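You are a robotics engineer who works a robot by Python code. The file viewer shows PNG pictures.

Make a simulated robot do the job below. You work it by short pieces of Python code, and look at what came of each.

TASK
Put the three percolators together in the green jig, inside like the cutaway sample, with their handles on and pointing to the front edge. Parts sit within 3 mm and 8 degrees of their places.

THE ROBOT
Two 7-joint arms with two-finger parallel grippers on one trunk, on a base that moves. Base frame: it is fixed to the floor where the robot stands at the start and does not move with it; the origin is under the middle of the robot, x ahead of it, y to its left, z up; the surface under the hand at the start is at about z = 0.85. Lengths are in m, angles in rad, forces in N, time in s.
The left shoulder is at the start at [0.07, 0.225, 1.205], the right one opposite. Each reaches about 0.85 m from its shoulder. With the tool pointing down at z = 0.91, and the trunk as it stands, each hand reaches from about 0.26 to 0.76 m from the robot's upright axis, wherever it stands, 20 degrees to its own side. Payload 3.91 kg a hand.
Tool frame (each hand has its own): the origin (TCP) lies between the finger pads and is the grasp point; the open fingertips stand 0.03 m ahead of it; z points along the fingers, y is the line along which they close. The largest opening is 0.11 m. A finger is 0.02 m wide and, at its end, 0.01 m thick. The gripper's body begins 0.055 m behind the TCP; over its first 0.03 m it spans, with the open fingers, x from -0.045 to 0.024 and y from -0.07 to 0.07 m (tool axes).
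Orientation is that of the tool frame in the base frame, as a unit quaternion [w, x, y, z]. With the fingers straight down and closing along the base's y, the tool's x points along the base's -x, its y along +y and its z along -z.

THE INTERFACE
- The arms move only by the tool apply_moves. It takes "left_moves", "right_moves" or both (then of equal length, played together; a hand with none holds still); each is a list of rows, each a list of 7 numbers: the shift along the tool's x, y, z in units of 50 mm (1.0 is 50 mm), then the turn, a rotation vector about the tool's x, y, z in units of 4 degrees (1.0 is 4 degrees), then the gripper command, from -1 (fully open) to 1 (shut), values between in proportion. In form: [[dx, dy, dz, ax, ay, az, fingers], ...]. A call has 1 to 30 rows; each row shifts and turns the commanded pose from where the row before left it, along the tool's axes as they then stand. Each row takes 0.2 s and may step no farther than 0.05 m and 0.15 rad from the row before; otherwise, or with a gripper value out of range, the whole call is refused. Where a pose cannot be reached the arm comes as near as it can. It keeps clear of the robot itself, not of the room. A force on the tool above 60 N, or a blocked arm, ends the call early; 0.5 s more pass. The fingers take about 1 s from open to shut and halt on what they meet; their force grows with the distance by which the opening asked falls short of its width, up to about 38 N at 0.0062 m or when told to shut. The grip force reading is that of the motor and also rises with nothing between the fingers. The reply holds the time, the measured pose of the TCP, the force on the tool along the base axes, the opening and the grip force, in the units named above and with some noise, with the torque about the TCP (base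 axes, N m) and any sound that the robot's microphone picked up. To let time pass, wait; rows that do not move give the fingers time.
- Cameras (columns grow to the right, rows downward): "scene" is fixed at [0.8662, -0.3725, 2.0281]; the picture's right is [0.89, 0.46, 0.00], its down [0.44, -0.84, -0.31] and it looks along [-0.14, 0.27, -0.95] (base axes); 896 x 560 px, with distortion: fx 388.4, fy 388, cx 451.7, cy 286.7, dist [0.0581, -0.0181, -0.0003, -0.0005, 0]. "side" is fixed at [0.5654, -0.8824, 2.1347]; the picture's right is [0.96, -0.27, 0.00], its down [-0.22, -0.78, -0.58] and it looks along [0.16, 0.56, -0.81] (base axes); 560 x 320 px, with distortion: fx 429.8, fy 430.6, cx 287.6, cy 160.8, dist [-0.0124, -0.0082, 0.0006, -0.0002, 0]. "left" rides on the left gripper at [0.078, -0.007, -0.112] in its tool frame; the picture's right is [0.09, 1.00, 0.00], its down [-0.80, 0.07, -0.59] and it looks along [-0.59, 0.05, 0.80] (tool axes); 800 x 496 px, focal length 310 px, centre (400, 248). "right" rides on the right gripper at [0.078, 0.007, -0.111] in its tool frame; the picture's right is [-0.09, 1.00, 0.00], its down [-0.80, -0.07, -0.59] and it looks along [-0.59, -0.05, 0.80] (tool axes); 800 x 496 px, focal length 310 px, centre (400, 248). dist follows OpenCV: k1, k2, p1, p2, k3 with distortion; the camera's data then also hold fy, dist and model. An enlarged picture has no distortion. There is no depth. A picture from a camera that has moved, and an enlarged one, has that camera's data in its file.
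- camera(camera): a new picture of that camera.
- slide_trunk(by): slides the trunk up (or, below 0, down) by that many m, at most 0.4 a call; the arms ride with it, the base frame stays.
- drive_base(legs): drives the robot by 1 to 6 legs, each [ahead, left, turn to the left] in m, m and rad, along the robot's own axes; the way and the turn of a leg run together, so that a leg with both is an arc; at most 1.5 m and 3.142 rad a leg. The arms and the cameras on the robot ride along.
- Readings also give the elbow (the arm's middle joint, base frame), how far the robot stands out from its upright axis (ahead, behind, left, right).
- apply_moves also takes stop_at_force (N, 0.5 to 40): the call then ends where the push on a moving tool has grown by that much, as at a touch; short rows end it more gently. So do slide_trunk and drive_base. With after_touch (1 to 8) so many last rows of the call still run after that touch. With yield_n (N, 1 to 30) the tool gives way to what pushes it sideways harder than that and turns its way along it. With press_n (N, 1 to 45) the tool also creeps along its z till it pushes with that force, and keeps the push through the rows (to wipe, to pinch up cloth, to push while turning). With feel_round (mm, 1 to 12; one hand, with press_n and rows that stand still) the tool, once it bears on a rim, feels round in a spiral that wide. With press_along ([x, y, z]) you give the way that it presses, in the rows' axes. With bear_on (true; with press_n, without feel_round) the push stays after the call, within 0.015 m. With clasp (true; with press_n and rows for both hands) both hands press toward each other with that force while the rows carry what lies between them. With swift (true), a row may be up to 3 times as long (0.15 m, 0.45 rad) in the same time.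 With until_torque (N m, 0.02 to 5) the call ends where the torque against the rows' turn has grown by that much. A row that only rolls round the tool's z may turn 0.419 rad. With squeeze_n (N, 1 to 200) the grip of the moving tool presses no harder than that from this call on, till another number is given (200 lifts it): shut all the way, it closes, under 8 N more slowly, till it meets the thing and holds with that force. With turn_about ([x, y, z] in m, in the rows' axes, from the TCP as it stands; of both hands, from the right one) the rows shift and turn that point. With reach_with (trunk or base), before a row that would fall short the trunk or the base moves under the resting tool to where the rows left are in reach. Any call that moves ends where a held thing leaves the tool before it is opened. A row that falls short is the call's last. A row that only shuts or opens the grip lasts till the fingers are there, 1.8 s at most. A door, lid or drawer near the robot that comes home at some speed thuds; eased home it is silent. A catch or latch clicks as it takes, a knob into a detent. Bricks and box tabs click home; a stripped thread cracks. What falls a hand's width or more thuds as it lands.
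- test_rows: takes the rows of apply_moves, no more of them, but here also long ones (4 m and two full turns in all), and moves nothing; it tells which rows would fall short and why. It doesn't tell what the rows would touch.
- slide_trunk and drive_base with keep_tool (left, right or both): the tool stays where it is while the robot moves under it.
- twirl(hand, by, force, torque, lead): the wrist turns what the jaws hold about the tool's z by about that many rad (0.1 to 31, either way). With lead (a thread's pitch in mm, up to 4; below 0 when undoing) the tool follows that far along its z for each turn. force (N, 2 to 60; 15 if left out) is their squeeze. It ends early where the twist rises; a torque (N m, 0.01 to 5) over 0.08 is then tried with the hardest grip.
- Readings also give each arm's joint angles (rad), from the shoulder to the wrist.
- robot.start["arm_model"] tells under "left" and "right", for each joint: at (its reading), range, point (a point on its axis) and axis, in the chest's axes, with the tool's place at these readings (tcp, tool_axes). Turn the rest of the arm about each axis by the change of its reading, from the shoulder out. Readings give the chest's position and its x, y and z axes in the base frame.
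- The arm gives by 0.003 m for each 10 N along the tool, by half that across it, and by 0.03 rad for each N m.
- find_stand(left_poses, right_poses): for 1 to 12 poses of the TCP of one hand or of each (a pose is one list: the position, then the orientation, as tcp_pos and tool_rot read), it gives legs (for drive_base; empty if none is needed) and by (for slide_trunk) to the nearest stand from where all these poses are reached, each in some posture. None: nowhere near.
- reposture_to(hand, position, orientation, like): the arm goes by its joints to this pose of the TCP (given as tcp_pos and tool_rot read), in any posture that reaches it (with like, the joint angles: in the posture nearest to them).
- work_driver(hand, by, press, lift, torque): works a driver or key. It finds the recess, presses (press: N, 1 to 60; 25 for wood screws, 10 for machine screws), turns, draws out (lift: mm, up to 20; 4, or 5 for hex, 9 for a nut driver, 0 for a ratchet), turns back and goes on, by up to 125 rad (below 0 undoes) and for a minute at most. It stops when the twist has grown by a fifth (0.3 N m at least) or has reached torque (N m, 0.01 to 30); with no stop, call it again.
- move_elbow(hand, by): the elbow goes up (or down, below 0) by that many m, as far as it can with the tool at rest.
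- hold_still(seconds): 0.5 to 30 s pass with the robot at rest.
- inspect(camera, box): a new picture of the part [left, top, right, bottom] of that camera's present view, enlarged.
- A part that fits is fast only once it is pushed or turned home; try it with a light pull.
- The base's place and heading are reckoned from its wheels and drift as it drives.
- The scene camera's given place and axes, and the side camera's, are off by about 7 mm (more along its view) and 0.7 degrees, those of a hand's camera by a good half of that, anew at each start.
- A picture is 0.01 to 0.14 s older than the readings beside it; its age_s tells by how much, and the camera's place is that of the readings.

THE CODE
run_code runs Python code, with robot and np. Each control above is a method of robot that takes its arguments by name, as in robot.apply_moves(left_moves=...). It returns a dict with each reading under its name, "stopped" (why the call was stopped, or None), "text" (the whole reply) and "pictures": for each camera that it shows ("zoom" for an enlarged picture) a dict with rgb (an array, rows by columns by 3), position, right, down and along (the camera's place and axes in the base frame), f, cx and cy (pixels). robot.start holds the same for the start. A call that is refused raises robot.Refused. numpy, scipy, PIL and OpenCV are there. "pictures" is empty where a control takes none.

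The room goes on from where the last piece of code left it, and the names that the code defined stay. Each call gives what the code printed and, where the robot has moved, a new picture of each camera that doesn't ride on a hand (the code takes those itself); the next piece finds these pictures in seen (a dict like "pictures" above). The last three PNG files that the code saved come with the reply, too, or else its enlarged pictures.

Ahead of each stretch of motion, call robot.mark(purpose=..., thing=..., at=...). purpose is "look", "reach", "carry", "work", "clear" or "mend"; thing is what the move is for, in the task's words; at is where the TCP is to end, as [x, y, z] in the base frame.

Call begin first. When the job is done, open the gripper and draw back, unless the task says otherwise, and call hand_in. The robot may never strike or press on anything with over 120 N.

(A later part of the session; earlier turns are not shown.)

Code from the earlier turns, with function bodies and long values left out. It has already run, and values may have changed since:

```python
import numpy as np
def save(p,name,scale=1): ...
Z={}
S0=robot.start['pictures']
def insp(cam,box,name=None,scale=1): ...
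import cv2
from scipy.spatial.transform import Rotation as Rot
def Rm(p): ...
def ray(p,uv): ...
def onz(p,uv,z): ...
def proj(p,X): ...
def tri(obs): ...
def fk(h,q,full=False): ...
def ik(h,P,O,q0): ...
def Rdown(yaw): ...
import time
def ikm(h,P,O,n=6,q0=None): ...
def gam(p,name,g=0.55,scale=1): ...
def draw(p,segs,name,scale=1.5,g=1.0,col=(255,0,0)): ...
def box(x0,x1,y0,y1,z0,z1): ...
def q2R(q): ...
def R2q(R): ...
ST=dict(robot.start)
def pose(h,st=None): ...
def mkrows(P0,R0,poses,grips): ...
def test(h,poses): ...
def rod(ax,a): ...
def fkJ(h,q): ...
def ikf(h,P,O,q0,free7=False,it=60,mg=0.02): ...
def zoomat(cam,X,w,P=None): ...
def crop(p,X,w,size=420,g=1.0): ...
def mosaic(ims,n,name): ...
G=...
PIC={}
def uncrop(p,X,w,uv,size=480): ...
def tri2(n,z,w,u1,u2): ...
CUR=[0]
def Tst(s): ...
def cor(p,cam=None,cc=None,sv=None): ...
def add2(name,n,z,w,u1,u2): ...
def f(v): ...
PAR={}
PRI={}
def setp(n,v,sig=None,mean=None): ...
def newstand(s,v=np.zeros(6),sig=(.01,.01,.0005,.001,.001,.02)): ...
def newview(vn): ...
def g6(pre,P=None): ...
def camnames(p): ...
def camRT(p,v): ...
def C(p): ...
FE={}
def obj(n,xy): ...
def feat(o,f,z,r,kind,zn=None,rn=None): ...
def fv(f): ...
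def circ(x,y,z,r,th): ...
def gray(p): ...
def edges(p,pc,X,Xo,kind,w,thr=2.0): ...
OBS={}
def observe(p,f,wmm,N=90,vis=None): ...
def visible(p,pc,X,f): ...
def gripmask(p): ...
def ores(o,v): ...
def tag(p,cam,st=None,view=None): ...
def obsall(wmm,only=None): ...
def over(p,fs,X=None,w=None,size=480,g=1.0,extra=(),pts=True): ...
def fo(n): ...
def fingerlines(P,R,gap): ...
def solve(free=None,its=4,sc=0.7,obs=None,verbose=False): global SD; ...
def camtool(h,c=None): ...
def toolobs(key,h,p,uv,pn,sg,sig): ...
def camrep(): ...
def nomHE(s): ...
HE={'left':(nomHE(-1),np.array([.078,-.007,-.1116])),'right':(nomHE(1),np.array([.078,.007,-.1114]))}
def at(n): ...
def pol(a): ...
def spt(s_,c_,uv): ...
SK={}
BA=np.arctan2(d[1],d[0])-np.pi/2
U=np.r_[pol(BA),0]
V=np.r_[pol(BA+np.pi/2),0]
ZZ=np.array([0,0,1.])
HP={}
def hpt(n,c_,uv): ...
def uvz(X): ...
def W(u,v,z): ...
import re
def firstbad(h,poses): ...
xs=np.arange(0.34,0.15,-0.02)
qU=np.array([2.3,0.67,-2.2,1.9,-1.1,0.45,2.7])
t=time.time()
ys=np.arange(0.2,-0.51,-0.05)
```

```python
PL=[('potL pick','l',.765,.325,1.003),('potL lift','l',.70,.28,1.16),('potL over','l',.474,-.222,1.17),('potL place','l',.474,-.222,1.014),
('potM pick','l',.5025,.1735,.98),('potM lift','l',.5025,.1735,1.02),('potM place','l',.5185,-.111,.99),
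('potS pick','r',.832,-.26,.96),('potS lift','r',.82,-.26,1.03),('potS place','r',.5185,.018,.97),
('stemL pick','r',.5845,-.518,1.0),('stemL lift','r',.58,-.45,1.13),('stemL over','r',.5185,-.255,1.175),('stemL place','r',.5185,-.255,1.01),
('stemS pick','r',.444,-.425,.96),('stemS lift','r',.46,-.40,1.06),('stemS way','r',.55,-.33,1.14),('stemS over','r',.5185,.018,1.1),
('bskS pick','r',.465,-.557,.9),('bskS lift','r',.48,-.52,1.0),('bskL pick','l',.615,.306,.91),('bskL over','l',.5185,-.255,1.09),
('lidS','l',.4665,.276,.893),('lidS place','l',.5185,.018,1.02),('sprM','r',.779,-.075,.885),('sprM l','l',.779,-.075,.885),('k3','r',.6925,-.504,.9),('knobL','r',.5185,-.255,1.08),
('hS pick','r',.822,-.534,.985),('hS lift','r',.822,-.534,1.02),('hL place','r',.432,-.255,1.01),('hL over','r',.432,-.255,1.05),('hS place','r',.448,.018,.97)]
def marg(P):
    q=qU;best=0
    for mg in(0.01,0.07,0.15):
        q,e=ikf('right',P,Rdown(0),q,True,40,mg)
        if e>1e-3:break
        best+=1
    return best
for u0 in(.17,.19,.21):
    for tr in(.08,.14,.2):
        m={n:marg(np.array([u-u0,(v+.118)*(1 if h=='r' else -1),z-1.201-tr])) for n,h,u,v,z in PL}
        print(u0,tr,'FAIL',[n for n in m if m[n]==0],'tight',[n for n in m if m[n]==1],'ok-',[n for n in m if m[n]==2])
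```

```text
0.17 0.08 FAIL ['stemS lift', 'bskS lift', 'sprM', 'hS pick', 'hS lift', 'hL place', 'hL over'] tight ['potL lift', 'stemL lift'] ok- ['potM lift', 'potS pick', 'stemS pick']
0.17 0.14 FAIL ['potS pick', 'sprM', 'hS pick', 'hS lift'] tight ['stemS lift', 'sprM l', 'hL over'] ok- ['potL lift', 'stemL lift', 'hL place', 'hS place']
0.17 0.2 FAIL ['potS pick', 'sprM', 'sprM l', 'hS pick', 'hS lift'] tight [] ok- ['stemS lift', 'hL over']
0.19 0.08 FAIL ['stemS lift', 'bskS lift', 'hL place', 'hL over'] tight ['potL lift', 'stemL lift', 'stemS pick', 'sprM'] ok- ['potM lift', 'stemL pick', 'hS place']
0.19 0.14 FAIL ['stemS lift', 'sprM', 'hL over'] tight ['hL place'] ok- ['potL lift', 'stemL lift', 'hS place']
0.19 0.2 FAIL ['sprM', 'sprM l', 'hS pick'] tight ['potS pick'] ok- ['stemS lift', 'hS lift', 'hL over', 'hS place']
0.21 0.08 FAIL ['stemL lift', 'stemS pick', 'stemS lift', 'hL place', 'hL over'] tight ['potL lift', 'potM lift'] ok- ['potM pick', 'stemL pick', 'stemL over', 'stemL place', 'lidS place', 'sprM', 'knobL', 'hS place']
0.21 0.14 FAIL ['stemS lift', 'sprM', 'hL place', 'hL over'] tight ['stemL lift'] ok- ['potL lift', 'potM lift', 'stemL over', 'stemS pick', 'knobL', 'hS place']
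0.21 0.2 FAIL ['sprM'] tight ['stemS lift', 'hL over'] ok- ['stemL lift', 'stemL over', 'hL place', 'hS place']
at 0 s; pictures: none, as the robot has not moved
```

```python
LOG=[]
def upd(r):
    global ST
    ST=dict(ST,**{k:v for k,v in r.items() if k not in('pictures',)}); 
    for h in('left','right'):
        p=r['pictures'].get(h) if r.get('pictures') else None
        if p is None: p=robot.camera(camera=h)['pictures'][h]
        Rc=camRT(p,np.zeros(6))[0]; R=Rc@HE[h][0].T; P=np.array(p['position'])-R@HE[h][1]
        LOG.append((h,P-np.array(r[h+'_tcp_pos']),Rot.from_matrix(R@q2R(r[h+'_tool_rot']).T).as_rotvec()))
        ST[h+'_P'],ST[h+'_R'],ST[h+'_pic']=P,R,p
    ST['n']=ST.get('n',0)+1
    return r
def pose(h,st=None):
    st=st or ST; return st[h+'_P'],st[h+'_R']
def leg_to(u0,v0,hd=None):
    x,y,th=ST['robot x, y, heading']; Rs,ts=Tst(g6(f'st.{CUR[0]}')); p=Rs@[x,y,0]+ts; th+=PAR[f'st.{CUR[0]}.5']
    hd=BA if hd is None else hd; d=Rot.from_euler('z',-th).as_matrix()@(W(u0,v0,0)-p); a=hd-th
    Vm=np.array([[np.sin(a)/a,-(1-np.cos(a))/a],[(1-np.cos(a))/a,np.sin(a)/a]]) if abs(a)>1e-4 else np.eye(2)
    return [*map(float,np.linalg.solve(Vm,d[:2])),float(a)]
lg=leg_to(.19,-.118); print(lg)
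robot.mark(purpose='reach',thing='large pot',at=[float(x) for x in W(.19+.518,-.118+.272,1.34)])
r=upd(robot.slide_trunk(by=0.14)); print(r['stopped'],r['chest position'])
r=upd(robot.drive_base(legs=[lg])); print(r['text'])
for l in LOG: print(l)
```

```text
[0.20652306227163045, -0.0877143656972965, 0.3123703809771909]
None [0.0052, 0.0004, 1.3455]
clock: 4.8
left_tcp_pos: [0.6342, 0.3607, 1.3371]
left_tool_rot: [-0.001, -0.152, 0.988, 0.0]
left_ft_force: [-0.6, 0.3, -0.3]
left_moment: [-0.03, 0.01, 0.03]
left_finger_gap: 0.11
left_grasp_force: 0.0
left_joint angles: [2.62, 0.44, -2.513, 1.414, -1.466, 0.934, 2.133]
left_elbow: [0.331, 0.3352, 1.5764]
right_tcp_pos: [0.6665, -0.0576, 1.3435]
right_tool_rot: [-0.002, -0.153, 0.988, -0.002]
right_ft_force: [0.2, 0.9, 0.6]
right_moment: [0.01, 0.0, 0.01]
right_finger_gap: 0.11
right_grasp_force: 0.0
right_joint angles: [2.658, 0.471, -2.096, 1.798, -1.463, 0.918, 2.684]
right_elbow: [0.5239, -0.328, 1.5822]
trunk travel left (down, up): [-0.84, 0.1]
robot x, y, heading: [0.2207, -0.056, 0.309]
stands out: [0.572, 0.265, 0.421, 0.419]
chest position: [0.2256, -0.0548, 1.3448]
chest axes: [[0.9533, 0.302, -0.0054], [-0.302, 0.9533, -0.0002], [0.005, 0.0018, 1.0]]
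('left', array([ 0.0001, -0.0027, -0.0011]), array([ 0.0009, -0.0006,  0.0008]))
('right', array([-0.0013,  0.0007, -0.0008]), array([-0.0008,  0.0002,  0.002 ]))
('left', array([-0.0009, -0.0032, -0.0009]), array([-0.0003,  0.0014,  0.0016]))
('right', array([-0.0016,  0.0008,  0.0003]), array([0.0013, 0.    , 0.0004]))
at 5 s; pictures: scene, side
```

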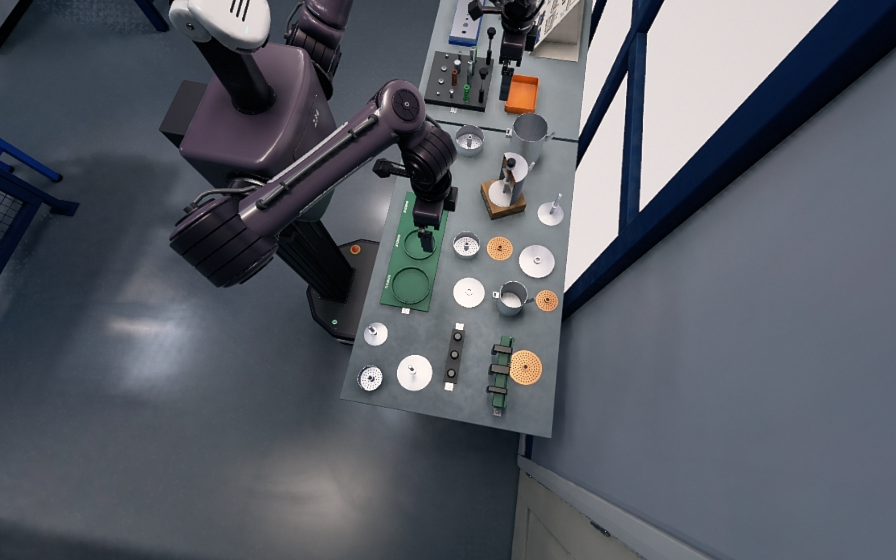

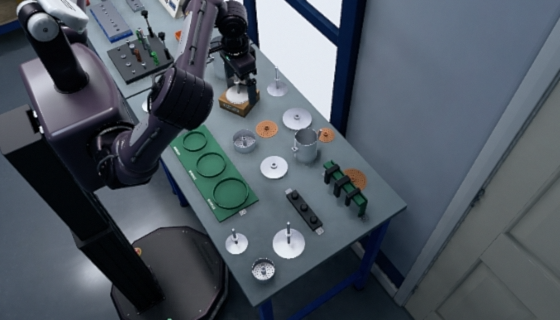

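```python
CUR[0]=1; newstand(1)
def cur(h):
    vn=f"{h}{ST['n']}"; return tag(ST[h+'_pic'],h,view=vn),vn
def toB(X):   # world -> reported base frame
    Rs,ts=Tst(g6(f'st.{CUR[0]}')); return (np.array(X)-ts)@Rs
def zoomw(cam,X,w):
    if cam in('left','right'):
        p0,vn=cur(cam); pc=C(p0)
    else: pc=C(S0[cam]); vn=None
    return tag(zoomat(cam,X,w,pc),cam,view=vn)
GONE=set()
def inview(h,n,mx=0.7):
    p0,vn=cur(h); pc=C(p0); f_=fo(n)[0]; x,y,z,r=fv(f_); X=circ(x,y,z,r,np.linspace(0,6.28,24))
    d=(X-pc['position'])@pc['along']
    if d.min()<0.04 or np.linalg.norm(X[0]-pc['position'])>mx: return False
    uv=proj(pc,X); ok=(uv[:,0]>3)&(uv[:,0]<797)&(uv[:,1]>3)&(uv[:,1]<493)&visible(p0,pc,X,f_)
    return ok.mean()>0.45
BIG=('rim','foot','disc','out','in')
def shoot(h,names=None,mx=0.7):
    names=names or [n for n in G if n+'.x' in PAR and fo(n) and n not in GONE and not n.startswith('k') and inview(h,n,mx)]
    out={}
    for n in names:
        v=fv(fo(n)[0]); out[n]=zoomw(h,v[:3],max(v[3]*5,0.1))
    return out
def obspics(D,w,only=None):
    for n,p in D.items():
        for f_ in fo(n):
            if only is None or f_.split('.')[1] in only: observe(p,f_,w)
def rep(D):
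    return {n:[(len(o['th']),round(o.get('rms',-1),2)) for f_ in fo(n) for o in [OBS.get((id(p),f_))] if o] for n,p in D.items()}
DL=shoot('left');DR=shoot('right'); print(list(DL),list(DR))
DL0={n:p for n,p in DL.items() if n!='lidS'}
for w_,sc in((8,6),(4,3),(2,1.5),(1,.7)):
    obspics(DL0,w_,('rim','foot','disc') if w_>2 else BIG);obspics(DR,w_,('rim','foot','disc') if w_>2 else BIG); solve(free=lambda n:n.startswith('st.1'),sc=sc,verbose=True,its=6)
print(g6('st.1')); print(rep(DL0)); print(rep(DR))
save(ST['left_pic'],'l.png',1.5); save(ST['right_pic'],'r.png',1.5)
```

```text
['basketM', 'sprM', 'potS', 'stemM', 'basketL', 'potL'] ['ringL', 'basketM', 'sprM', 'lidM', 'potS', 'stemL']
obs 11 median px 0.717
obs 11 median px 0.574
obs 13 median px 0.635
obs 13 median px 0.6
[-0.0032  0.004  -0.0005  0.002  -0.0008 -0.0047]
{'basketM': [(90, 0.56)], 'sprM': [(90, 0.47)], 'potS': [(90, 0.16)], 'stemM': [(54, 1.84)], 'basketL': [(62, 0.26)], 'potL': [(78, 0.13)]}
{'ringL': [(47, 1.06), (47, 1.2)], 'basketM': [(90, 0.99)], 'sprM': [(82, 0.85)], 'lidM': [(90, 0.68)], 'potS': [(90, 0.9)], 'stemL': [(86, 0.78)]}
at 5 s; pictures: l.png, r.png
```

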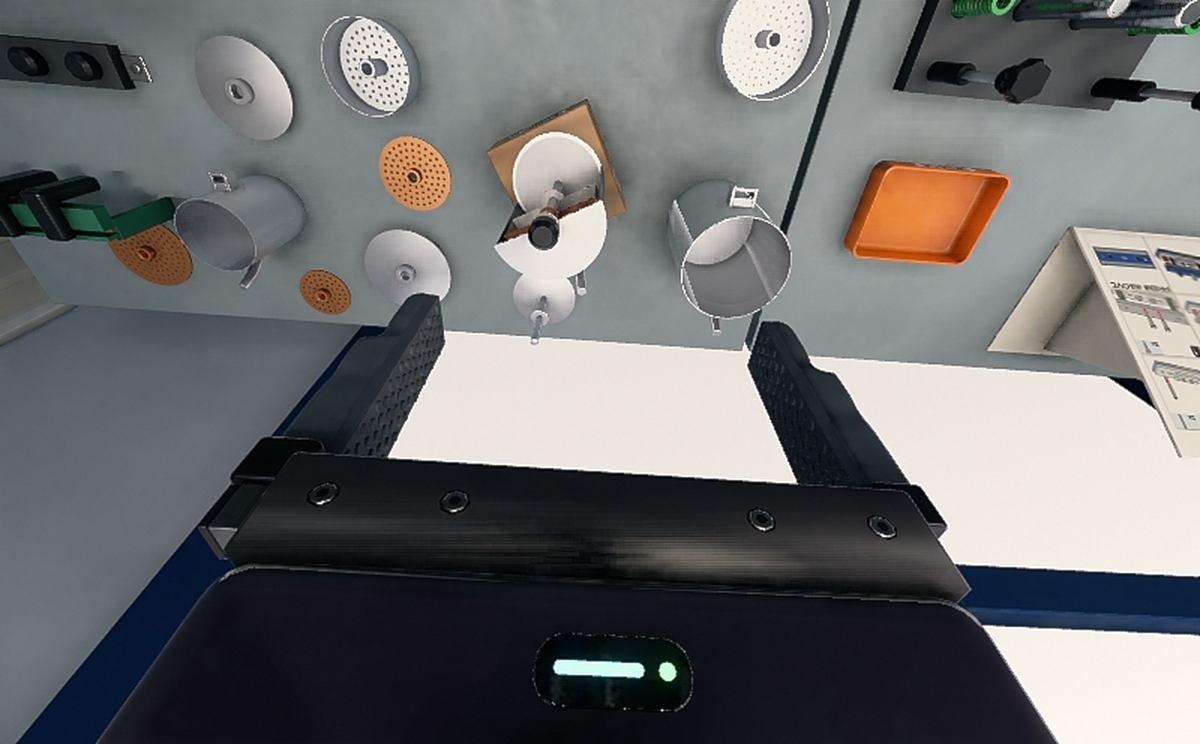

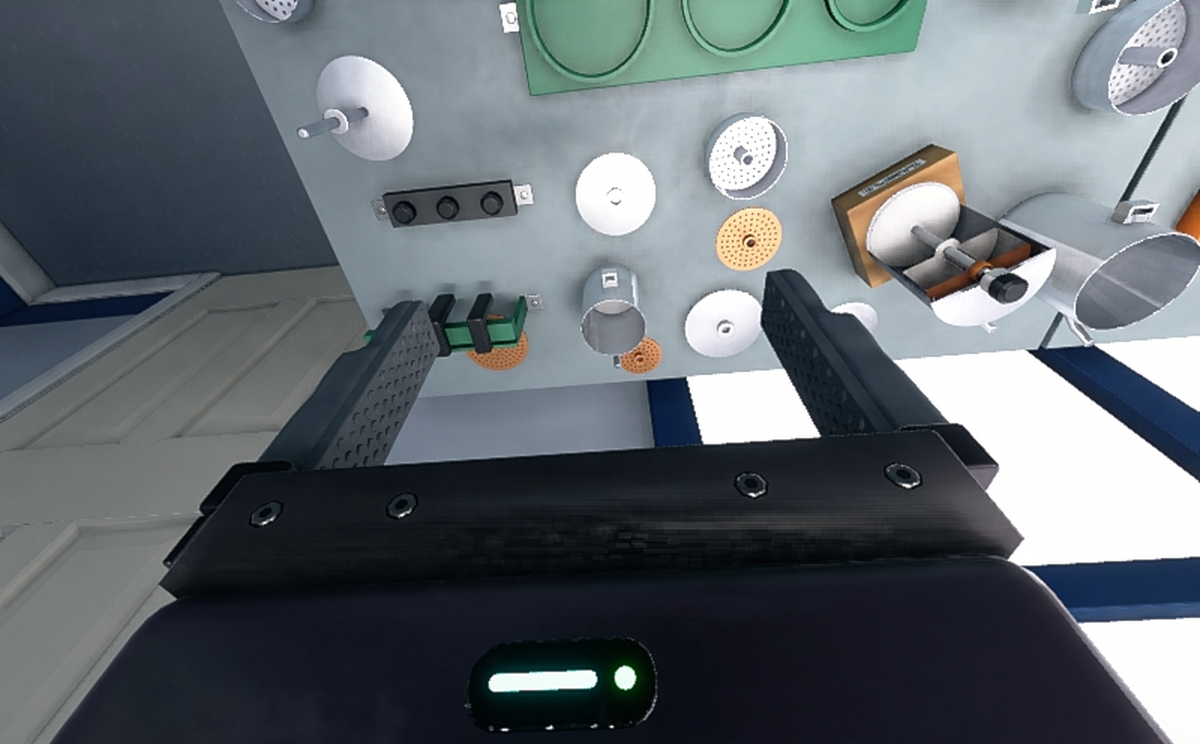

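```python
PRI['st.1.2']=(0,.0002);PRI['st.1.3']=(0,.0003);PRI['st.1.4']=(0,.0003)
solve(its=4,verbose=True); obspics(DL0,1,BIG); obspics(DR,1,BIG); solve(its=3,verbose=True); camrep()
print(g6('st.1')); print(rep(DL0)); print(rep(DR)); print({k:(g6(k[:-2])*1000).round(2) for k in PAR if k.startswith('vw') and k.endswith('.0')})
for f_ in ['ringS.in','ringL.in','potS.rim','potM.rim','potL.rim','stemS.foot','sprM.disc']: print(f_,np.array(fv(f_)),[round(SD[n]*1000,2) for n in FE[f_][:4]])

# ---- poses: [x,y,z,yaw(rel. bench),tx,ty,gap] in the world frame
def Rof(v): return cv2.Rodrigues(np.array([v[4],v[5],0.]))[0]@Rdown(BA+v[3])
YAW={'left':0.,'right':0.}; GAP={'left':.11,'right':.11}
def wpose(h):
    P,R=pose(h); Rs,ts=Tst(g6(f'st.{CUR[0]}')); c=g6(f"vw.{h}{ST['n']}") if f"vw.{h}{ST['n']}.0" in PAR else None
    return Rs@P+ts,Rs@R
def now(h):
    P,R=wpose(h); z=-R[:,2]; ax=np.cross(ZZ,z); ax=ax/max(np.linalg.norm(ax),1e-12)*np.arccos(np.clip(z[2],-1,1))
    Ry=cv2.Rodrigues(-ax)[0]@R; y=np.arctan2(-Ry[1,0],-Ry[0,0])-BA; y+=2*np.pi*np.round((YAW[h]-y)/2/np.pi)
    return np.r_[P,y,ax[:2],GAP[h]]
def wp(X,yaw,gap,tilt=(0,0)): return np.r_[X,np.radians(yaw),tilt,gap].astype(float)
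def dense(W_,blend):
    W_=[np.array(w,float) for w in W_]; pts=[W_[0]]
    for i in range(1,len(W_)-1):
        a_,b_,c_=W_[i-1:i+2]; la=max(np.linalg.norm((b_-a_)[:3]),1e-6);lc=max(np.linalg.norm((c_-b_)[:3]),1e-6)
        r=blend[i-1] if np.ndim(blend) else blend
        p0=b_+(a_-b_)*min(r/la,.5);p2=b_+(c_-b_)*min(r/lc,.5)
        pts+=list(np.linspace(pts[-1],p0,30)[1:]); pts+=[(1-t)**2*p0+2*t*(1-t)*b_+t*t*p2 for t in np.linspace(0,1,20)[1:]]
    pts+=list(np.linspace(pts[-1],W_[-1],30)[1:]); return np.array(pts)
def timing(D,v,w):
    d=np.diff(D,axis=0); return np.r_[0,np.cumsum(np.maximum.reduce([np.linalg.norm(d[:,:3],axis=1)/v,np.linalg.norm(d[:,3:6],axis=1)/w,np.abs(d[:,6])/0.25,np.full(len(d),1e-7)]))]
def sample(D,T,N):
    k=np.arange(N)+.5; sp=np.minimum(1,np.minimum(k/2.0,(N-k)/3.0)); s=np.cumsum(sp)/sp.sum()*T[-1]
    return np.array([np.interp(s,T,D[:,j]) for j in range(7)]).T
def plan(paths,v=0.2,w=0.65,blend=0.05):
    DD={h:dense([now(h)]+list(W_),blend[h] if isinstance(blend,dict) else blend) for h,W_ in paths.items()}
    TT={h:timing(D,v,w) for h,D in DD.items()}; NN={h:max(3,int(np.ceil(T[-1]/0.2+2.5))) for h,T in TT.items()}; N=max(NN.values())
    return {h:sample(DD[h],TT[h],N) for h in DD}
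def torows(h,S_):
    P0,R0=wpose(h); return mkrows(P0,R0,[(s[:3],Rof(s)) for s in S_],[np.clip(1-s[6]/.055,-1,1) for s in S_])
def chk(PLn):
    kw={h+'_moves':torows(h,S_)[:30] for h,S_ in PLn.items()}
    print({h:len(S_) for h,S_ in PLn.items()},robot.test_rows(**kw)['text'])
def run(PLn,quiet=False,**kw):
    rows={h+'_moves':torows(h,S_) for h,S_ in PLn.items()}
    r=upd(robot.apply_moves(**rows,**kw))
    for h,S_ in PLn.items():
        YAW[h]=S_[-1][3];GAP[h]=S_[-1][6]; n_=now(h); e=n_-S_[-1]
        if not quiet: print(h,'uvz',uvz(n_[:3]),'err mm',(uvz(e[:3])*1e3).round(1),'deg',np.degrees(e[3:6]).round(2),'gap',r[h+'_finger_gap'],'grip',r[h+'_grasp_force'],'F',r[h+'_ft_force'],'q',r[h+'_joint angles'])
    extra=[l for l in r['text'].split('\n') if not re.match(r'(left_|right_|clock|trunk travel|robot x|stands out|chest )',l)]
    print('t',r['clock'],'stopped',r['stopped'],extra,'chest z',r['chest position'][2]); return r
def mark(purpose,thing,X): robot.mark(purpose=purpose,thing=thing,at=[round(float(x),4) for x in toB(X[:3])])
# ---- clearance
def grid(x0,x1,y0,y1,z0,z1,d=.008):
    g=np.array(np.meshgrid(*[np.linspace(a_,b_,max(2,int(abs(b_-a_)/d)+1)) for a_,b_ in((x0,x1),(y0,y1),(z0,z1))])).reshape(3,-1).T; return g
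def handpts(gap):
    g=gap/2; L=[grid(-.025,.024,-.062,.062,-.1,-.055,.012),grid(-.047,-.025,-.025,.025,-.11,-.055,.012),grid(.06,.105,-.025,.025,-.14,-.098,.012),grid(-.045,.045,-.045,.045,-.25,-.1,.03)]
    for s in(1,-1): L+=[grid(-.01,.01,s*g,s*(g+.01),.008,.03),grid(-.011,.011,s*g,s*(g+.017),-.055,.008)]
    return np.vstack(L)
def cylpts(r,z0,z1,c=(0,0)):
    th=np.linspace(0,6.283,28); return np.vstack([np.c_[c[0]+r*np.cos(th),c[1]+r*np.sin(th),np.full(28,z)] for z in np.linspace(z0,z1,max(2,int(abs(z1-z0)/.015)))])
OB={}
def setob(n,*L): OB[n]=list(L)
def potob(s_,c,zb,ang):
    k='SML'.index(s_);R=.04+.008*k;zt=zb+.11+.02*k
    return [('c',*c,R,zb,zt),('c',*(c+pol(ang)*(R+.008)),.014,zt-.05,zt-.034),('c',*(c-pol(ang)*(R+.022)),.012,zt-.05,zt+.002)]
for s_,k in zip('SML',range(3)):
    OB['pot'+s_]=potob(s_,at('pot'+s_),.85,SK[s_]); setob('basket'+s_,('c',*at('basket'+s_),.035+.008*k,.85,PAR[f'basket{s_}.rim.z']))
    setob('stem'+s_,('c',*at('stem'+s_),.036+.008*k,.85,.854),('c',*at('stem'+s_),.005,.85,PAR[f'stem{s_}.top.z']),('c',*at('stem'+s_),.012,.89,PAR[f'stem{s_}.collar.z']))
    setob('spr'+s_,('c',*at('spr'+s_),.035+.008*k,.85,.854),('c',*at('spr'+s_),.0085,.85,.864)); setob('lid'+s_,('c',*at('lid'+s_),.041+.008*k,.85,.862),('c',*at('lid'+s_),.0115,.85,.874))
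    setob(f'k{k+1}',('c',*at(f'k{k+1}'),.013,.85,.885))
setob('sample',('c',*W(.762,.103,0)[:2],.05,.85,1.056),('c',*W(.762,.103,0)[:2],.013,.85,1.074),('c',*W(.83,.137,0)[:2],.012,.95,1.035),('c',*W(.762,.103,0)[:2],.085,.85,.9))
setob('rack',('b',.815,.853,-.574,-.384,.85,.954)); setob('jig',('b',.43,.59,-.335,.075,.85,.874)); setob('table',('b',.385,1.0,-.63,1.5,.8,.851))
setob('nb',('b',.42,.7,.42,.65,.85,1.03),('b',.74,.86,.42,.6,.85,.89))
for s_,v_ in(('M',-.4249),('L',-.4791),('S',-.5339)): setob('h'+s_,('b',.796,.848,v_-.013,v_+.013,.9,.969))
def dist(o,X):
    if o[0]=='c': d=np.c_[np.hypot(X[:,0]-o[1],X[:,1]-o[2])-o[3],np.maximum(o[4]-X[:,2],X[:,2]-o[5])]
    else: u_,v_=X@U,X@V; d=np.c_[np.maximum(o[1]-u_,u_-o[2]),np.maximum(o[3]-v_,v_-o[4]),np.maximum(o[5]-X[:,2],X[:,2]-o[6])]
    return np.linalg.norm(np.maximum(d,0),axis=1)+np.minimum(d.max(1),0)
HELD={'left':None,'right':None}
def clear(PLn,skip=(),lim=.025):
    clouds={}
    for h,S_ in PLn.items():
        S_=np.vstack([now(h),S_]); S2=np.array([np.interp(np.arange(0,len(S_)-.99,.34),np.arange(len(S_)),S_[:,j]) for j in range(7)]).T; res={}
        clouds[h]=[]
        for i,s in enumerate(S2):
            R=Rof(s); parts=[('hand',handpts(max(s[6],0))@R.T+s[:3])]
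            if HELD[h] is not None: parts.append(('held',HELD[h]@R.T+s[:3]))
            clouds[h].append(np.vstack([x for _,x in parts])[::5])
            for pn,X in parts:
                for n,L in OB.items():
                    if n in skip: continue
                    d=min(dist(o,X).min() for o in L)
                    if d<lim and d<res.get((pn,n),(9,))[0]: res[pn,n]=(d,i*.34)
        print(h,'near:',{f'{a_}-{b_}':f'{d*1e3:.0f}mm@{i:.0f}' for (a_,b_),(d,i) in res.items()})
    from scipy.spatial import cKDTree
    for h in('left','right'):
        if h not in clouds:
            s=now(h); X=handpts(max(s[6],0)); X=X if HELD[h] is None else np.vstack([X,HELD[h]]); clouds[h]=[(X@Rof(s).T+s[:3])[::5]]*len(list(clouds.values())[0])
    print('hand-hand',min(cKDTree(a_).query(b_)[0].min() for a_,b_ in zip(clouds['left'],clouds['right'])).round(3))
print(now('left'),now('right'))
```

```text
obs 154 median px 0.16
obs 154 median px 0.159
scene [-0.75  0.71 -3.57] [ 0.514  0.124 -0.213] sd [0.83 0.85 1.13 0.02 0.03 0.04]
side [-3.51 -0.84 -0.49] [-0.265 -0.2    0.795] sd [1.   0.83 1.34 0.02 0.03 0.03]
left [ 0.69 -5.73 -5.11] [ 0.37  -0.371 -0.073] sd [0.13 0.33 1.14 0.04 0.04 0.04]
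right [ 2.22 -1.08  4.91] [-0.159 -0.087  0.264] sd [0.15 0.33 1.09 0.04 0.04 0.04]
[-0.0039  0.0031 -0.      0.0003  0.0001 -0.0047]
{'basketM': [(89, 0.16)], 'sprM': [(90, 0.11)], 'potS': [(90, 0.19)], 'stemM': [(57, 0.14)], 'basketL': [(62, 0.12)], 'potL': [(78, 0.14)]}
{'ringL': [(47, 0.12), (47, 0.18)], 'basketM': [(90, 0.13)], 'sprM': [(83, 0.17)], 'lidM': [(90, 0.56)], 'potS': [(90, 0.18)], 'stemL': [(86, 0.09)]}
{'vw.left0.0': array([ 0.02,  0.33, -0.41, -0.61,  0.4 ,  0.31]), 'vw.right0.0': array([-0.03, -0.3 ,  0.39,  0.32,  0.85,  0.44]), 'vw.left2.0': array([ 0.05,  0.16, -0.49,  0.1 , -0.64, -0.14]), 'vw.right2.0': array([-0.02, -0.18,  0.53,  0.14, -0.4 ,  0.41])}
ringS.in [0.488  0.1759 0.8741 0.0427] [np.float64(0.64), np.float64(0.19), np.float64(1.15), np.float64(0.05)]
ringL.in [ 0.5713 -0.0845  0.8741  0.0586] [np.float64(0.65), np.float64(0.27), np.float64(1.15), np.float64(0.06)]
potS.rim [0.8712 0.0063 0.9615 0.0393] [np.float64(0.8), np.float64(0.37), np.float64(1.13), np.float64(0.05)]
potM.rim [0.4255 0.3187 0.9818 0.0473] [np.float64(0.65), np.float64(0.27), np.float64(1.12), np.float64(0.07)]
potL.rim [0.6812 0.5256 1.0013 0.0552] [np.float64(0.8), np.float64(0.44), np.float64(1.11), np.float64(0.07)]
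stemS.foot [ 0.5521 -0.2686  0.8543  0.0358] [np.float64(0.66), np.float64(0.4), np.float64(1.16), np.float64(0.05)]
sprM.disc [0.7645 0.1665 0.8546 0.0422] [np.float64(0.76), np.float64(0.29), np.float64(1.17), np.float64(0.05)]
[ 0.6311  0.3572  1.3363 -0.0081 -0.0003  0.0035  0.11  ] [ 0.6608 -0.0573  1.3437 -0.0074 -0.0029  0.0035  0.11  ]
at 5 s; pictures: none, as the robot has not moved
```

```python
def newview(vn):
    for i in range(6): setp(f'vw.{vn}.{i}',0,0.0005 if i<3 else 0.001)
for k in PRI:
    if k.startswith('vw.'): PRI[k]=(0,0.0005 if int(k[-1])<3 else 0.001)
solve(its=3,verbose=True)
def wpose(h):
    p,vn=cur(h); R,pos=camRT(p,np.array([PAR[n] for n in camnames(p)])); Rc,tc=camtool(h); Rt=R@Rc.T
    return pos-Rt@tc,Rt
def P3(n,z): return np.r_[at(n),z]
def bdir(deg): return np.r_[pol(BA+np.radians(deg)),0]
gL=P3('potL',PAR['potL.rim.z']-.003)+bdir(150)*PAR['potL.rim.r']
gS=P3('stemL',PAR['stemL.top.z']+.008)
PLn=plan({'left':[wp(gL+.12*ZZ,-120,.034),wp(gL,-120,.034)],'right':[wp(gS+.11*ZZ,45,.03),wp(gS,45,.03)]},blend=.06)
clear(PLn); chk(PLn); print(uvz(gL),uvz(gS))
```

```text
obs 154 median px 0.152
left near: {'hand-potL': '-28mm@20'}
right near: {'hand-stemL': '9mm@19'}
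hand-hand 0.27
{'left': 21, 'right': 21} every row is in reach
[0.7618 0.3206 0.9977] [ 0.5851 -0.5175  1.0001]
at 5 s; pictures: scene, side
```

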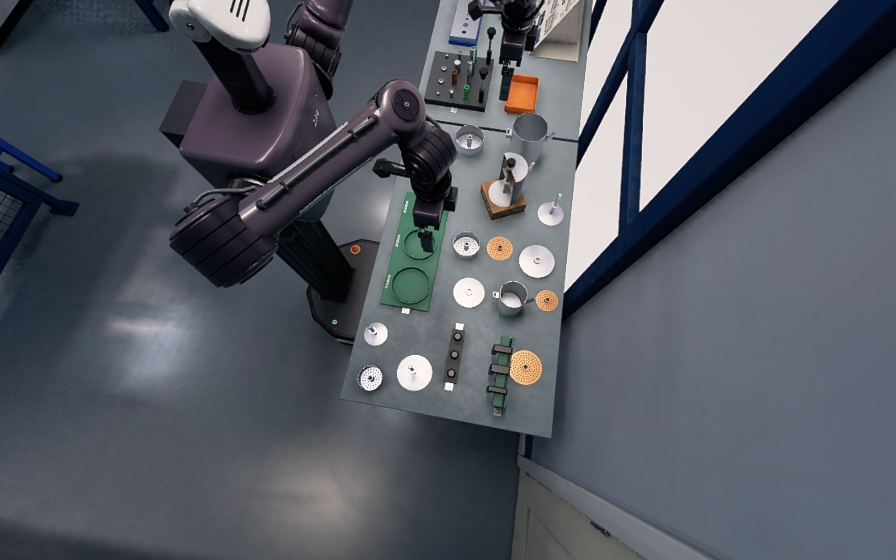

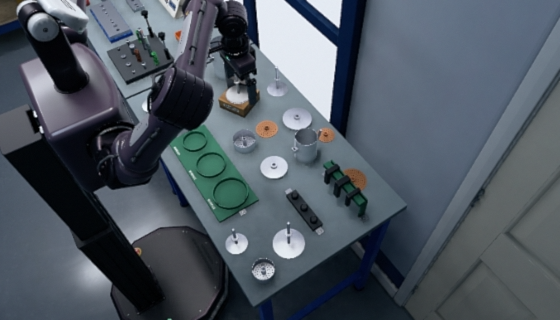

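```python
PLn=plan({'left':[wp(gL+.12*ZZ,-120,.034),wp(gL+.045*ZZ,-120,.034)],'right':[wp(gS+.11*ZZ,45,.03),wp(gS+.036*ZZ,45,.03)]},blend=.06)
mark('reach','large pot',gL+.045*ZZ)
r=run(PLn); print(LOG[-2:])
def regview(h,names=None,ws=((3,3),(1.5,1.2),(.8,.7)),mx=.45,only=BIG):
    D=shoot(h,names,mx); vn=cur(h)[1]
    for w_,sc in ws:
        obspics(D,w_,('rim','foot','disc') if (w_>2 and any(not n.startswith('ring') for n in D)) else only); solve(free=lambda n:n.startswith('vw.'+vn+'.'),sc=sc,its=4)
    print(h,'view',(g6('vw.'+vn)*1e3).round(2),rep(D)); return D
GONE.add('lidS')
DL=regview('left');DR=regview('right')
save(ST['left_pic'],'l.png',1.3); save(ST['right_pic'],'r.png',1.3)
```

```text
left uvz [0.7596 0.3219 1.0459] err mm [-2.2  1.3  3.2] deg [-0.29  0.06 -0.04] gap 0.0347 grip 0.1 F [0.2, -0.1, 1.2] q [1.885, 0.801, -2.342, 1.093, -1.171, 0.436, -0.222]
right uvz [ 0.5833 -0.5169  1.0378] err mm [-1.8  0.6  1.7] deg [ 0.04  0.19 -0.01] gap 0.0303 grip 0.1 F [0.2, -0.5, -0.4] q [2.229, 1.339, -2.456, 1.939, -1.29, 0.045, 1.319]
t 9.9 stopped None ["left joints allow a turn about the tool's z of: [2.793, -3.316]", "right joints allow a turn about the tool's z of: [1.571, -4.189]"] chest z 1.3419
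[('left', array([-0.0001, -0.0002,  0.0008]), array([ 0.0009, -0.0007, -0.0006])), ('right', array([ 0.0001, -0.0007, -0.0003]), array([ 0.0005,  0.0005, -0.0013]))]
left view [ 0.14  2.53  0.69 -3.33 -0.22 -1.92] {'basketL': [(55, 0.17)], 'potL': [(73, 0.2)]}
right view [ 0.8   0.78 -0.27 -0.97  1.46 -1.64] {'ringL': [(47, 0.18), (42, 0.2)], 'stemS': [(75, 0.15)], 'stemL': [(86, 0.09)]}
at 10 s; pictures: scene, side, l.png, r.png
```

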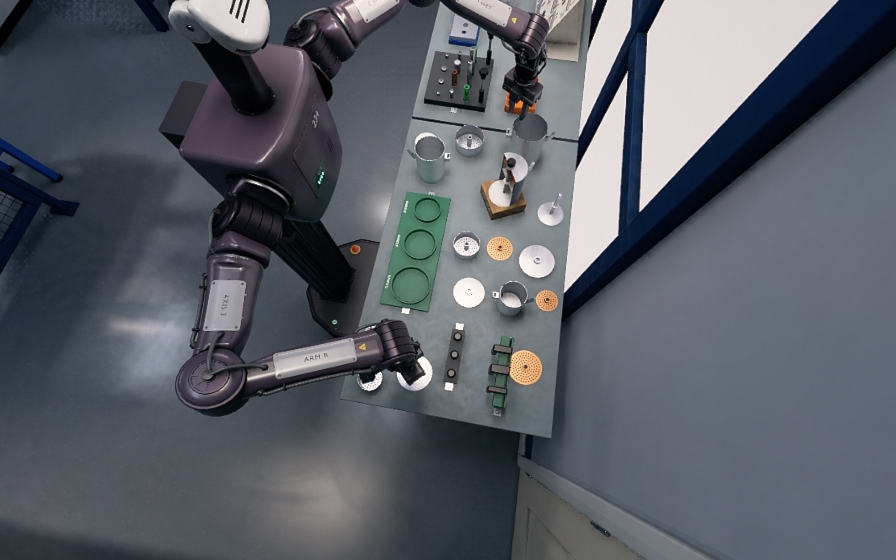

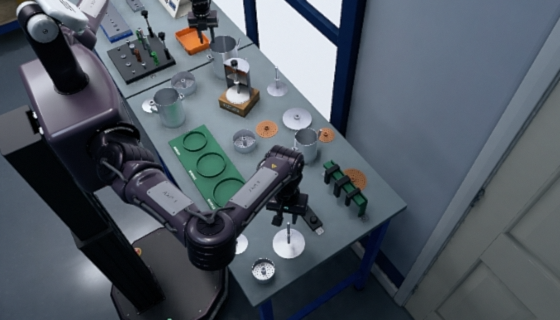

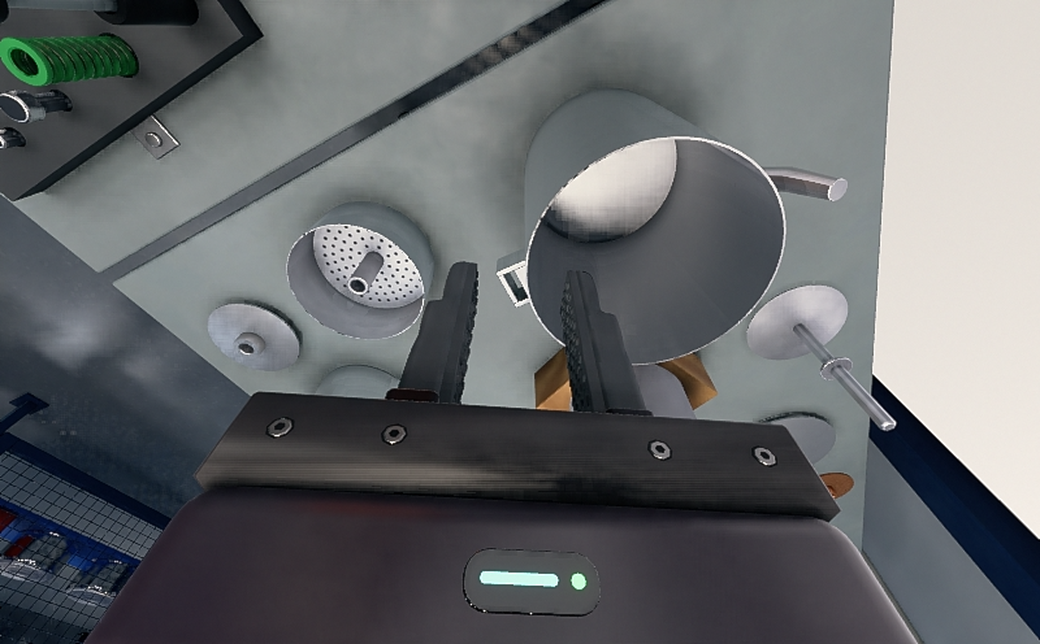

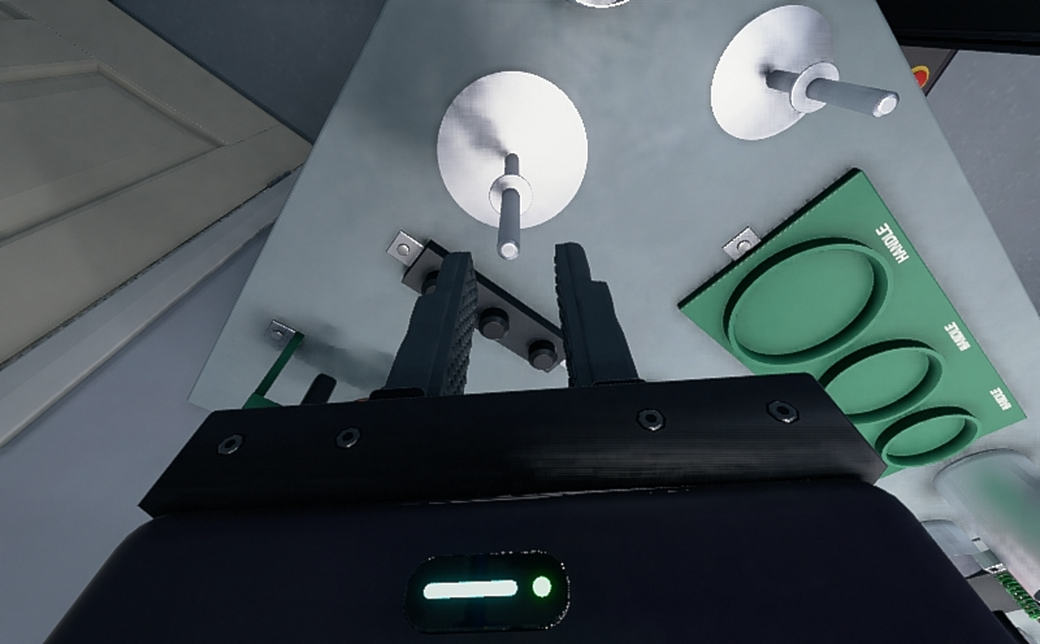

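```python
pc=C(cur('left')[0]); X=onz(pc,np.array([248,346])/1.3,PAR['lidb.z']); print(X,uvz(X)); setp('lidS.x',X[0],.02);setp('lidS.y',X[1],.02)
GONE.discard('lidS'); D2=shoot('left',['lidS','stemM']); DL.update(D2)
for w_ in(2,1.2,.8):
    obspics({'lidS':DL['lidS']},w_); obspics({'lidS':PIC['lidS','scene']},w_,('disc',)); solve(free=lambda n:n.startswith('lidS.'))
for w_ in(1.2,.8):
    obspics(DL,w_);obspics(DR,w_);solve(verbose=True)
camrep(); print(rep(DL),rep(DR)); print({k:(g6(k[:-2])*1000).round(2) for k in PAR if k.startswith('vw') and k.endswith('.0')}); print(g6('st.1'))
print({k:round(PAR[k],4) for k in PAR if k.startswith('g.')})
for f_ in ['ringS.in','ringL.in','potL.rim','stemL.foot','stemL.top','sprM.disc','lidS.disc']: print(f_,np.array(fv(f_)),[round(SD[n]*1000,2) for n in FE[f_][:4]])
ims=[over(DL['potL'],fo('potL')),over(DL['lidS'],fo('lidS')),over(DR['stemL'],fo('stemL'),w=.22)]
for h in('left','right'):
    P,R=wpose(h); p=zoomw('side' ,P,.15); ims.append(over(p,[],P,.12,480,.6,extra=fingerlines(P,R,ST[h+'_finger_gap'])))
P,R=wpose('left'); p=zoomw('scene',P,.15); ims.append(over(p,[],P,.12,480,.6,extra=fingerlines(P,R,ST['left_finger_gap'])))
mosaic(ims,3,'a1.png')
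```

```text
[0.3552 0.4182 0.8733] [0.466  0.2898 0.8733]
obs 171 median px 0.159
obs 171 median px 0.158
scene [ 0.7   1.94 -4.72] [ 0.499  0.143 -0.284] sd [0.83 0.63 1.22 0.02 0.03 0.05]
side [-1.    0.18 -2.24] [-0.255 -0.216  0.729] sd [0.99 0.72 1.46 0.02 0.03 0.04]
left [ 0.85 -5.71 -3.19] [ 0.346 -0.336 -0.127] sd [0.13 0.33 0.81 0.04 0.04 0.04]
right [ 1.66 -1.32  6.17] [-0.206  0.032  0.203] sd [0.15 0.33 0.79 0.04 0.04 0.04]
{'basketL': [(55, 0.14), (36, 0.47), (27, 0.2)], 'potL': [(66, 0.19)], 'lidS': [(36, 0.43)], 'stemM': [(62, 0.15), (32, 0.44)]} {'ringL': [(47, 0.18), (42, 0.18), (31, 0.27)], 'stemS': [(75, 0.14), (31, 0.9), (77, 0.59)], 'stemL': [(86, 0.13), (27, 1.34), (58, 0.27)]}
{'vw.left0.0': array([ 0.33,  0.38, -0.72,  0.09,  0.94,  0.37]), 'vw.right0.0': array([-0.31, -0.61,  1.14,  0.07,  0.41,  0.96]), 'vw.left2.0': array([ 0.76,  0.27, -1.23,  0.5 ,  0.  ,  0.12]), 'vw.right2.0': array([ 0.15, -0.15,  0.93,  0.56, -1.01,  0.8 ]), 'vw.left3.0': array([ 0.48,  0.69,  0.05, -1.04, -0.59, -0.55]), 'vw.right3.0': array([-0.02, -0.15,  0.02, -0.5 ,  1.  , -1.  ])}
[-0.0031  0.0027  0.0001  0.0001  0.     -0.005 ]
{'g.sx': np.float64(0.0233), 'g.sz': np.float64(-0.0637), 'g.y0': np.float64(0.0449), 'g.y1': np.float64(0.0246), 'g.fx': np.float64(0.0093), 'g.fy': np.float64(0.055), 'g.fz': np.float64(0.0295)}
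ringS.in [0.4892 0.1764 0.8714 0.0428] [np.float64(0.5), np.float64(0.38), np.float64(0.73), np.float64(0.04)]
ringL.in [ 0.573  -0.0846  0.8714  0.0587] [np.float64(0.5), np.float64(0.41), np.float64(0.73), np.float64(0.05)]
potL.rim [0.6825 0.5274 0.9992 0.0554] [np.float64(0.6), np.float64(0.55), np.float64(0.73), np.float64(0.06)]
stemL.foot [ 0.7165 -0.3149  0.8514  0.0519] [np.float64(0.59), np.float64(0.55), np.float64(0.73), np.float64(0.05)]
stemL.top [ 0.7165 -0.3149  0.9907  0.0035] [np.float64(0.59), np.float64(0.55), np.float64(0.76), np.float64(0.02)]
sprM.disc [0.7665 0.1673 0.8519 0.0424] [np.float64(0.49), np.float64(0.47), np.float64(0.73), np.float64(0.04)]
lidS.disc [0.3532 0.4166 0.8571 0.0417] [np.float64(0.63), np.float64(0.5), np.float64(0.73), np.float64(0.12)]
at 10 s; pictures: a1.png
```

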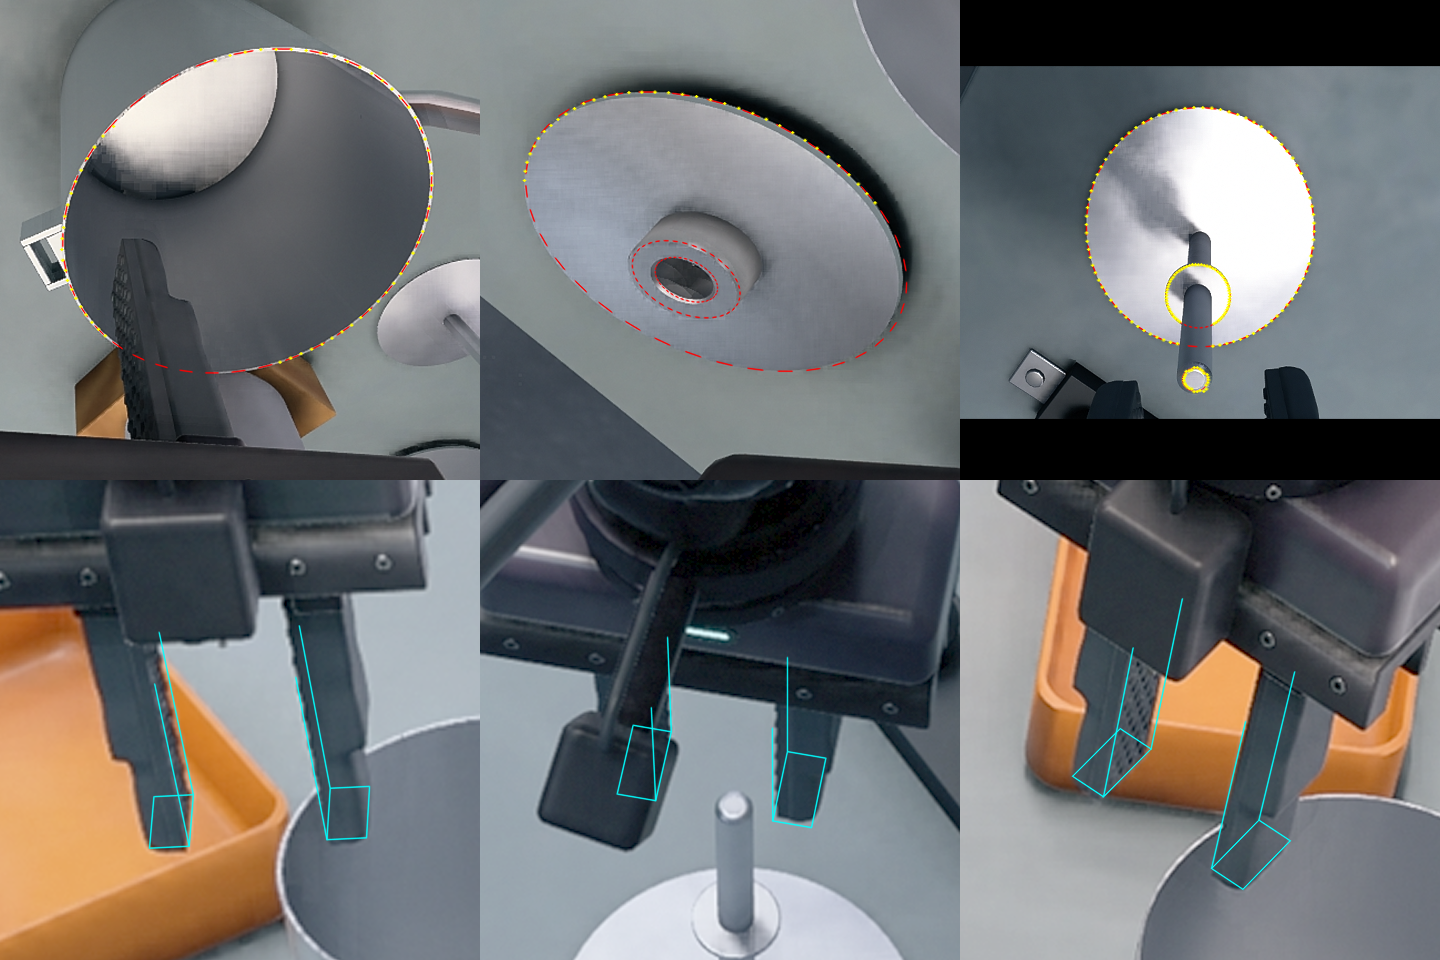

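```python
gL=P3('potL',PAR['potL.rim.z']-.003)+bdir(150)*PAR['potL.rim.r']
gS=P3('stemL',PAR['stemL.top.z']+.008)
def shut(PLn,gaps):
    out={}
    for h,S_ in PLn.items():
        l=S_[-1].copy(); l2=l.copy()
        if h in gaps: l2[6]=gaps[h]
        out[h]=np.vstack([S_,l2])
    return out
PLn=shut(plan({'left':[wp(gL,-120,.034)],'right':[wp(gS,45,.03)]},v=.1),{'left':0,'right':0})
mark('reach','large pot',gL)
r=run(PLn,squeeze_n=28); print(LOG[-2:])
save(ST['left_pic'],'l.png',1.3); save(ST['right_pic'],'r.png',1.3)
```

```text
left uvz [0.7635 0.3203 0.9947] err mm [ 0.5 -1.1 -1.5] deg [ 0.3   0.05 -0.02] gap 0.0024 grip 38.1 F [0.9, 0.4, -0.2] q [1.658, 0.799, -2.147, 0.977, -1.161, 0.328, -0.281]
right uvz [ 0.5853 -0.5198  0.9996] err mm [-0.8 -1.1  0.9] deg [-0.29 -0.16 -0.05] gap 0.0091 grip 25.9 F [0.0, 1.0, 0.9] q [1.864, 1.342, -2.194, 1.873, -1.227, -0.04, 1.285]
t 13.9 stopped None ["left joints allow a turn about the tool's z of: [2.793, -3.491]", "right joints allow a turn about the tool's z of: [1.745, -4.189]"] chest z 1.349
[('left', array([ 0.0015, -0.0024,  0.0013]), array([-0.0007, -0.0016,  0.0025])), ('right', array([ 0.0007, -0.0013, -0.0011]), array([-0.0029, -0.0008,  0.0001]))]
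at 14 s; pictures: scene, side, l.png, r.png
```

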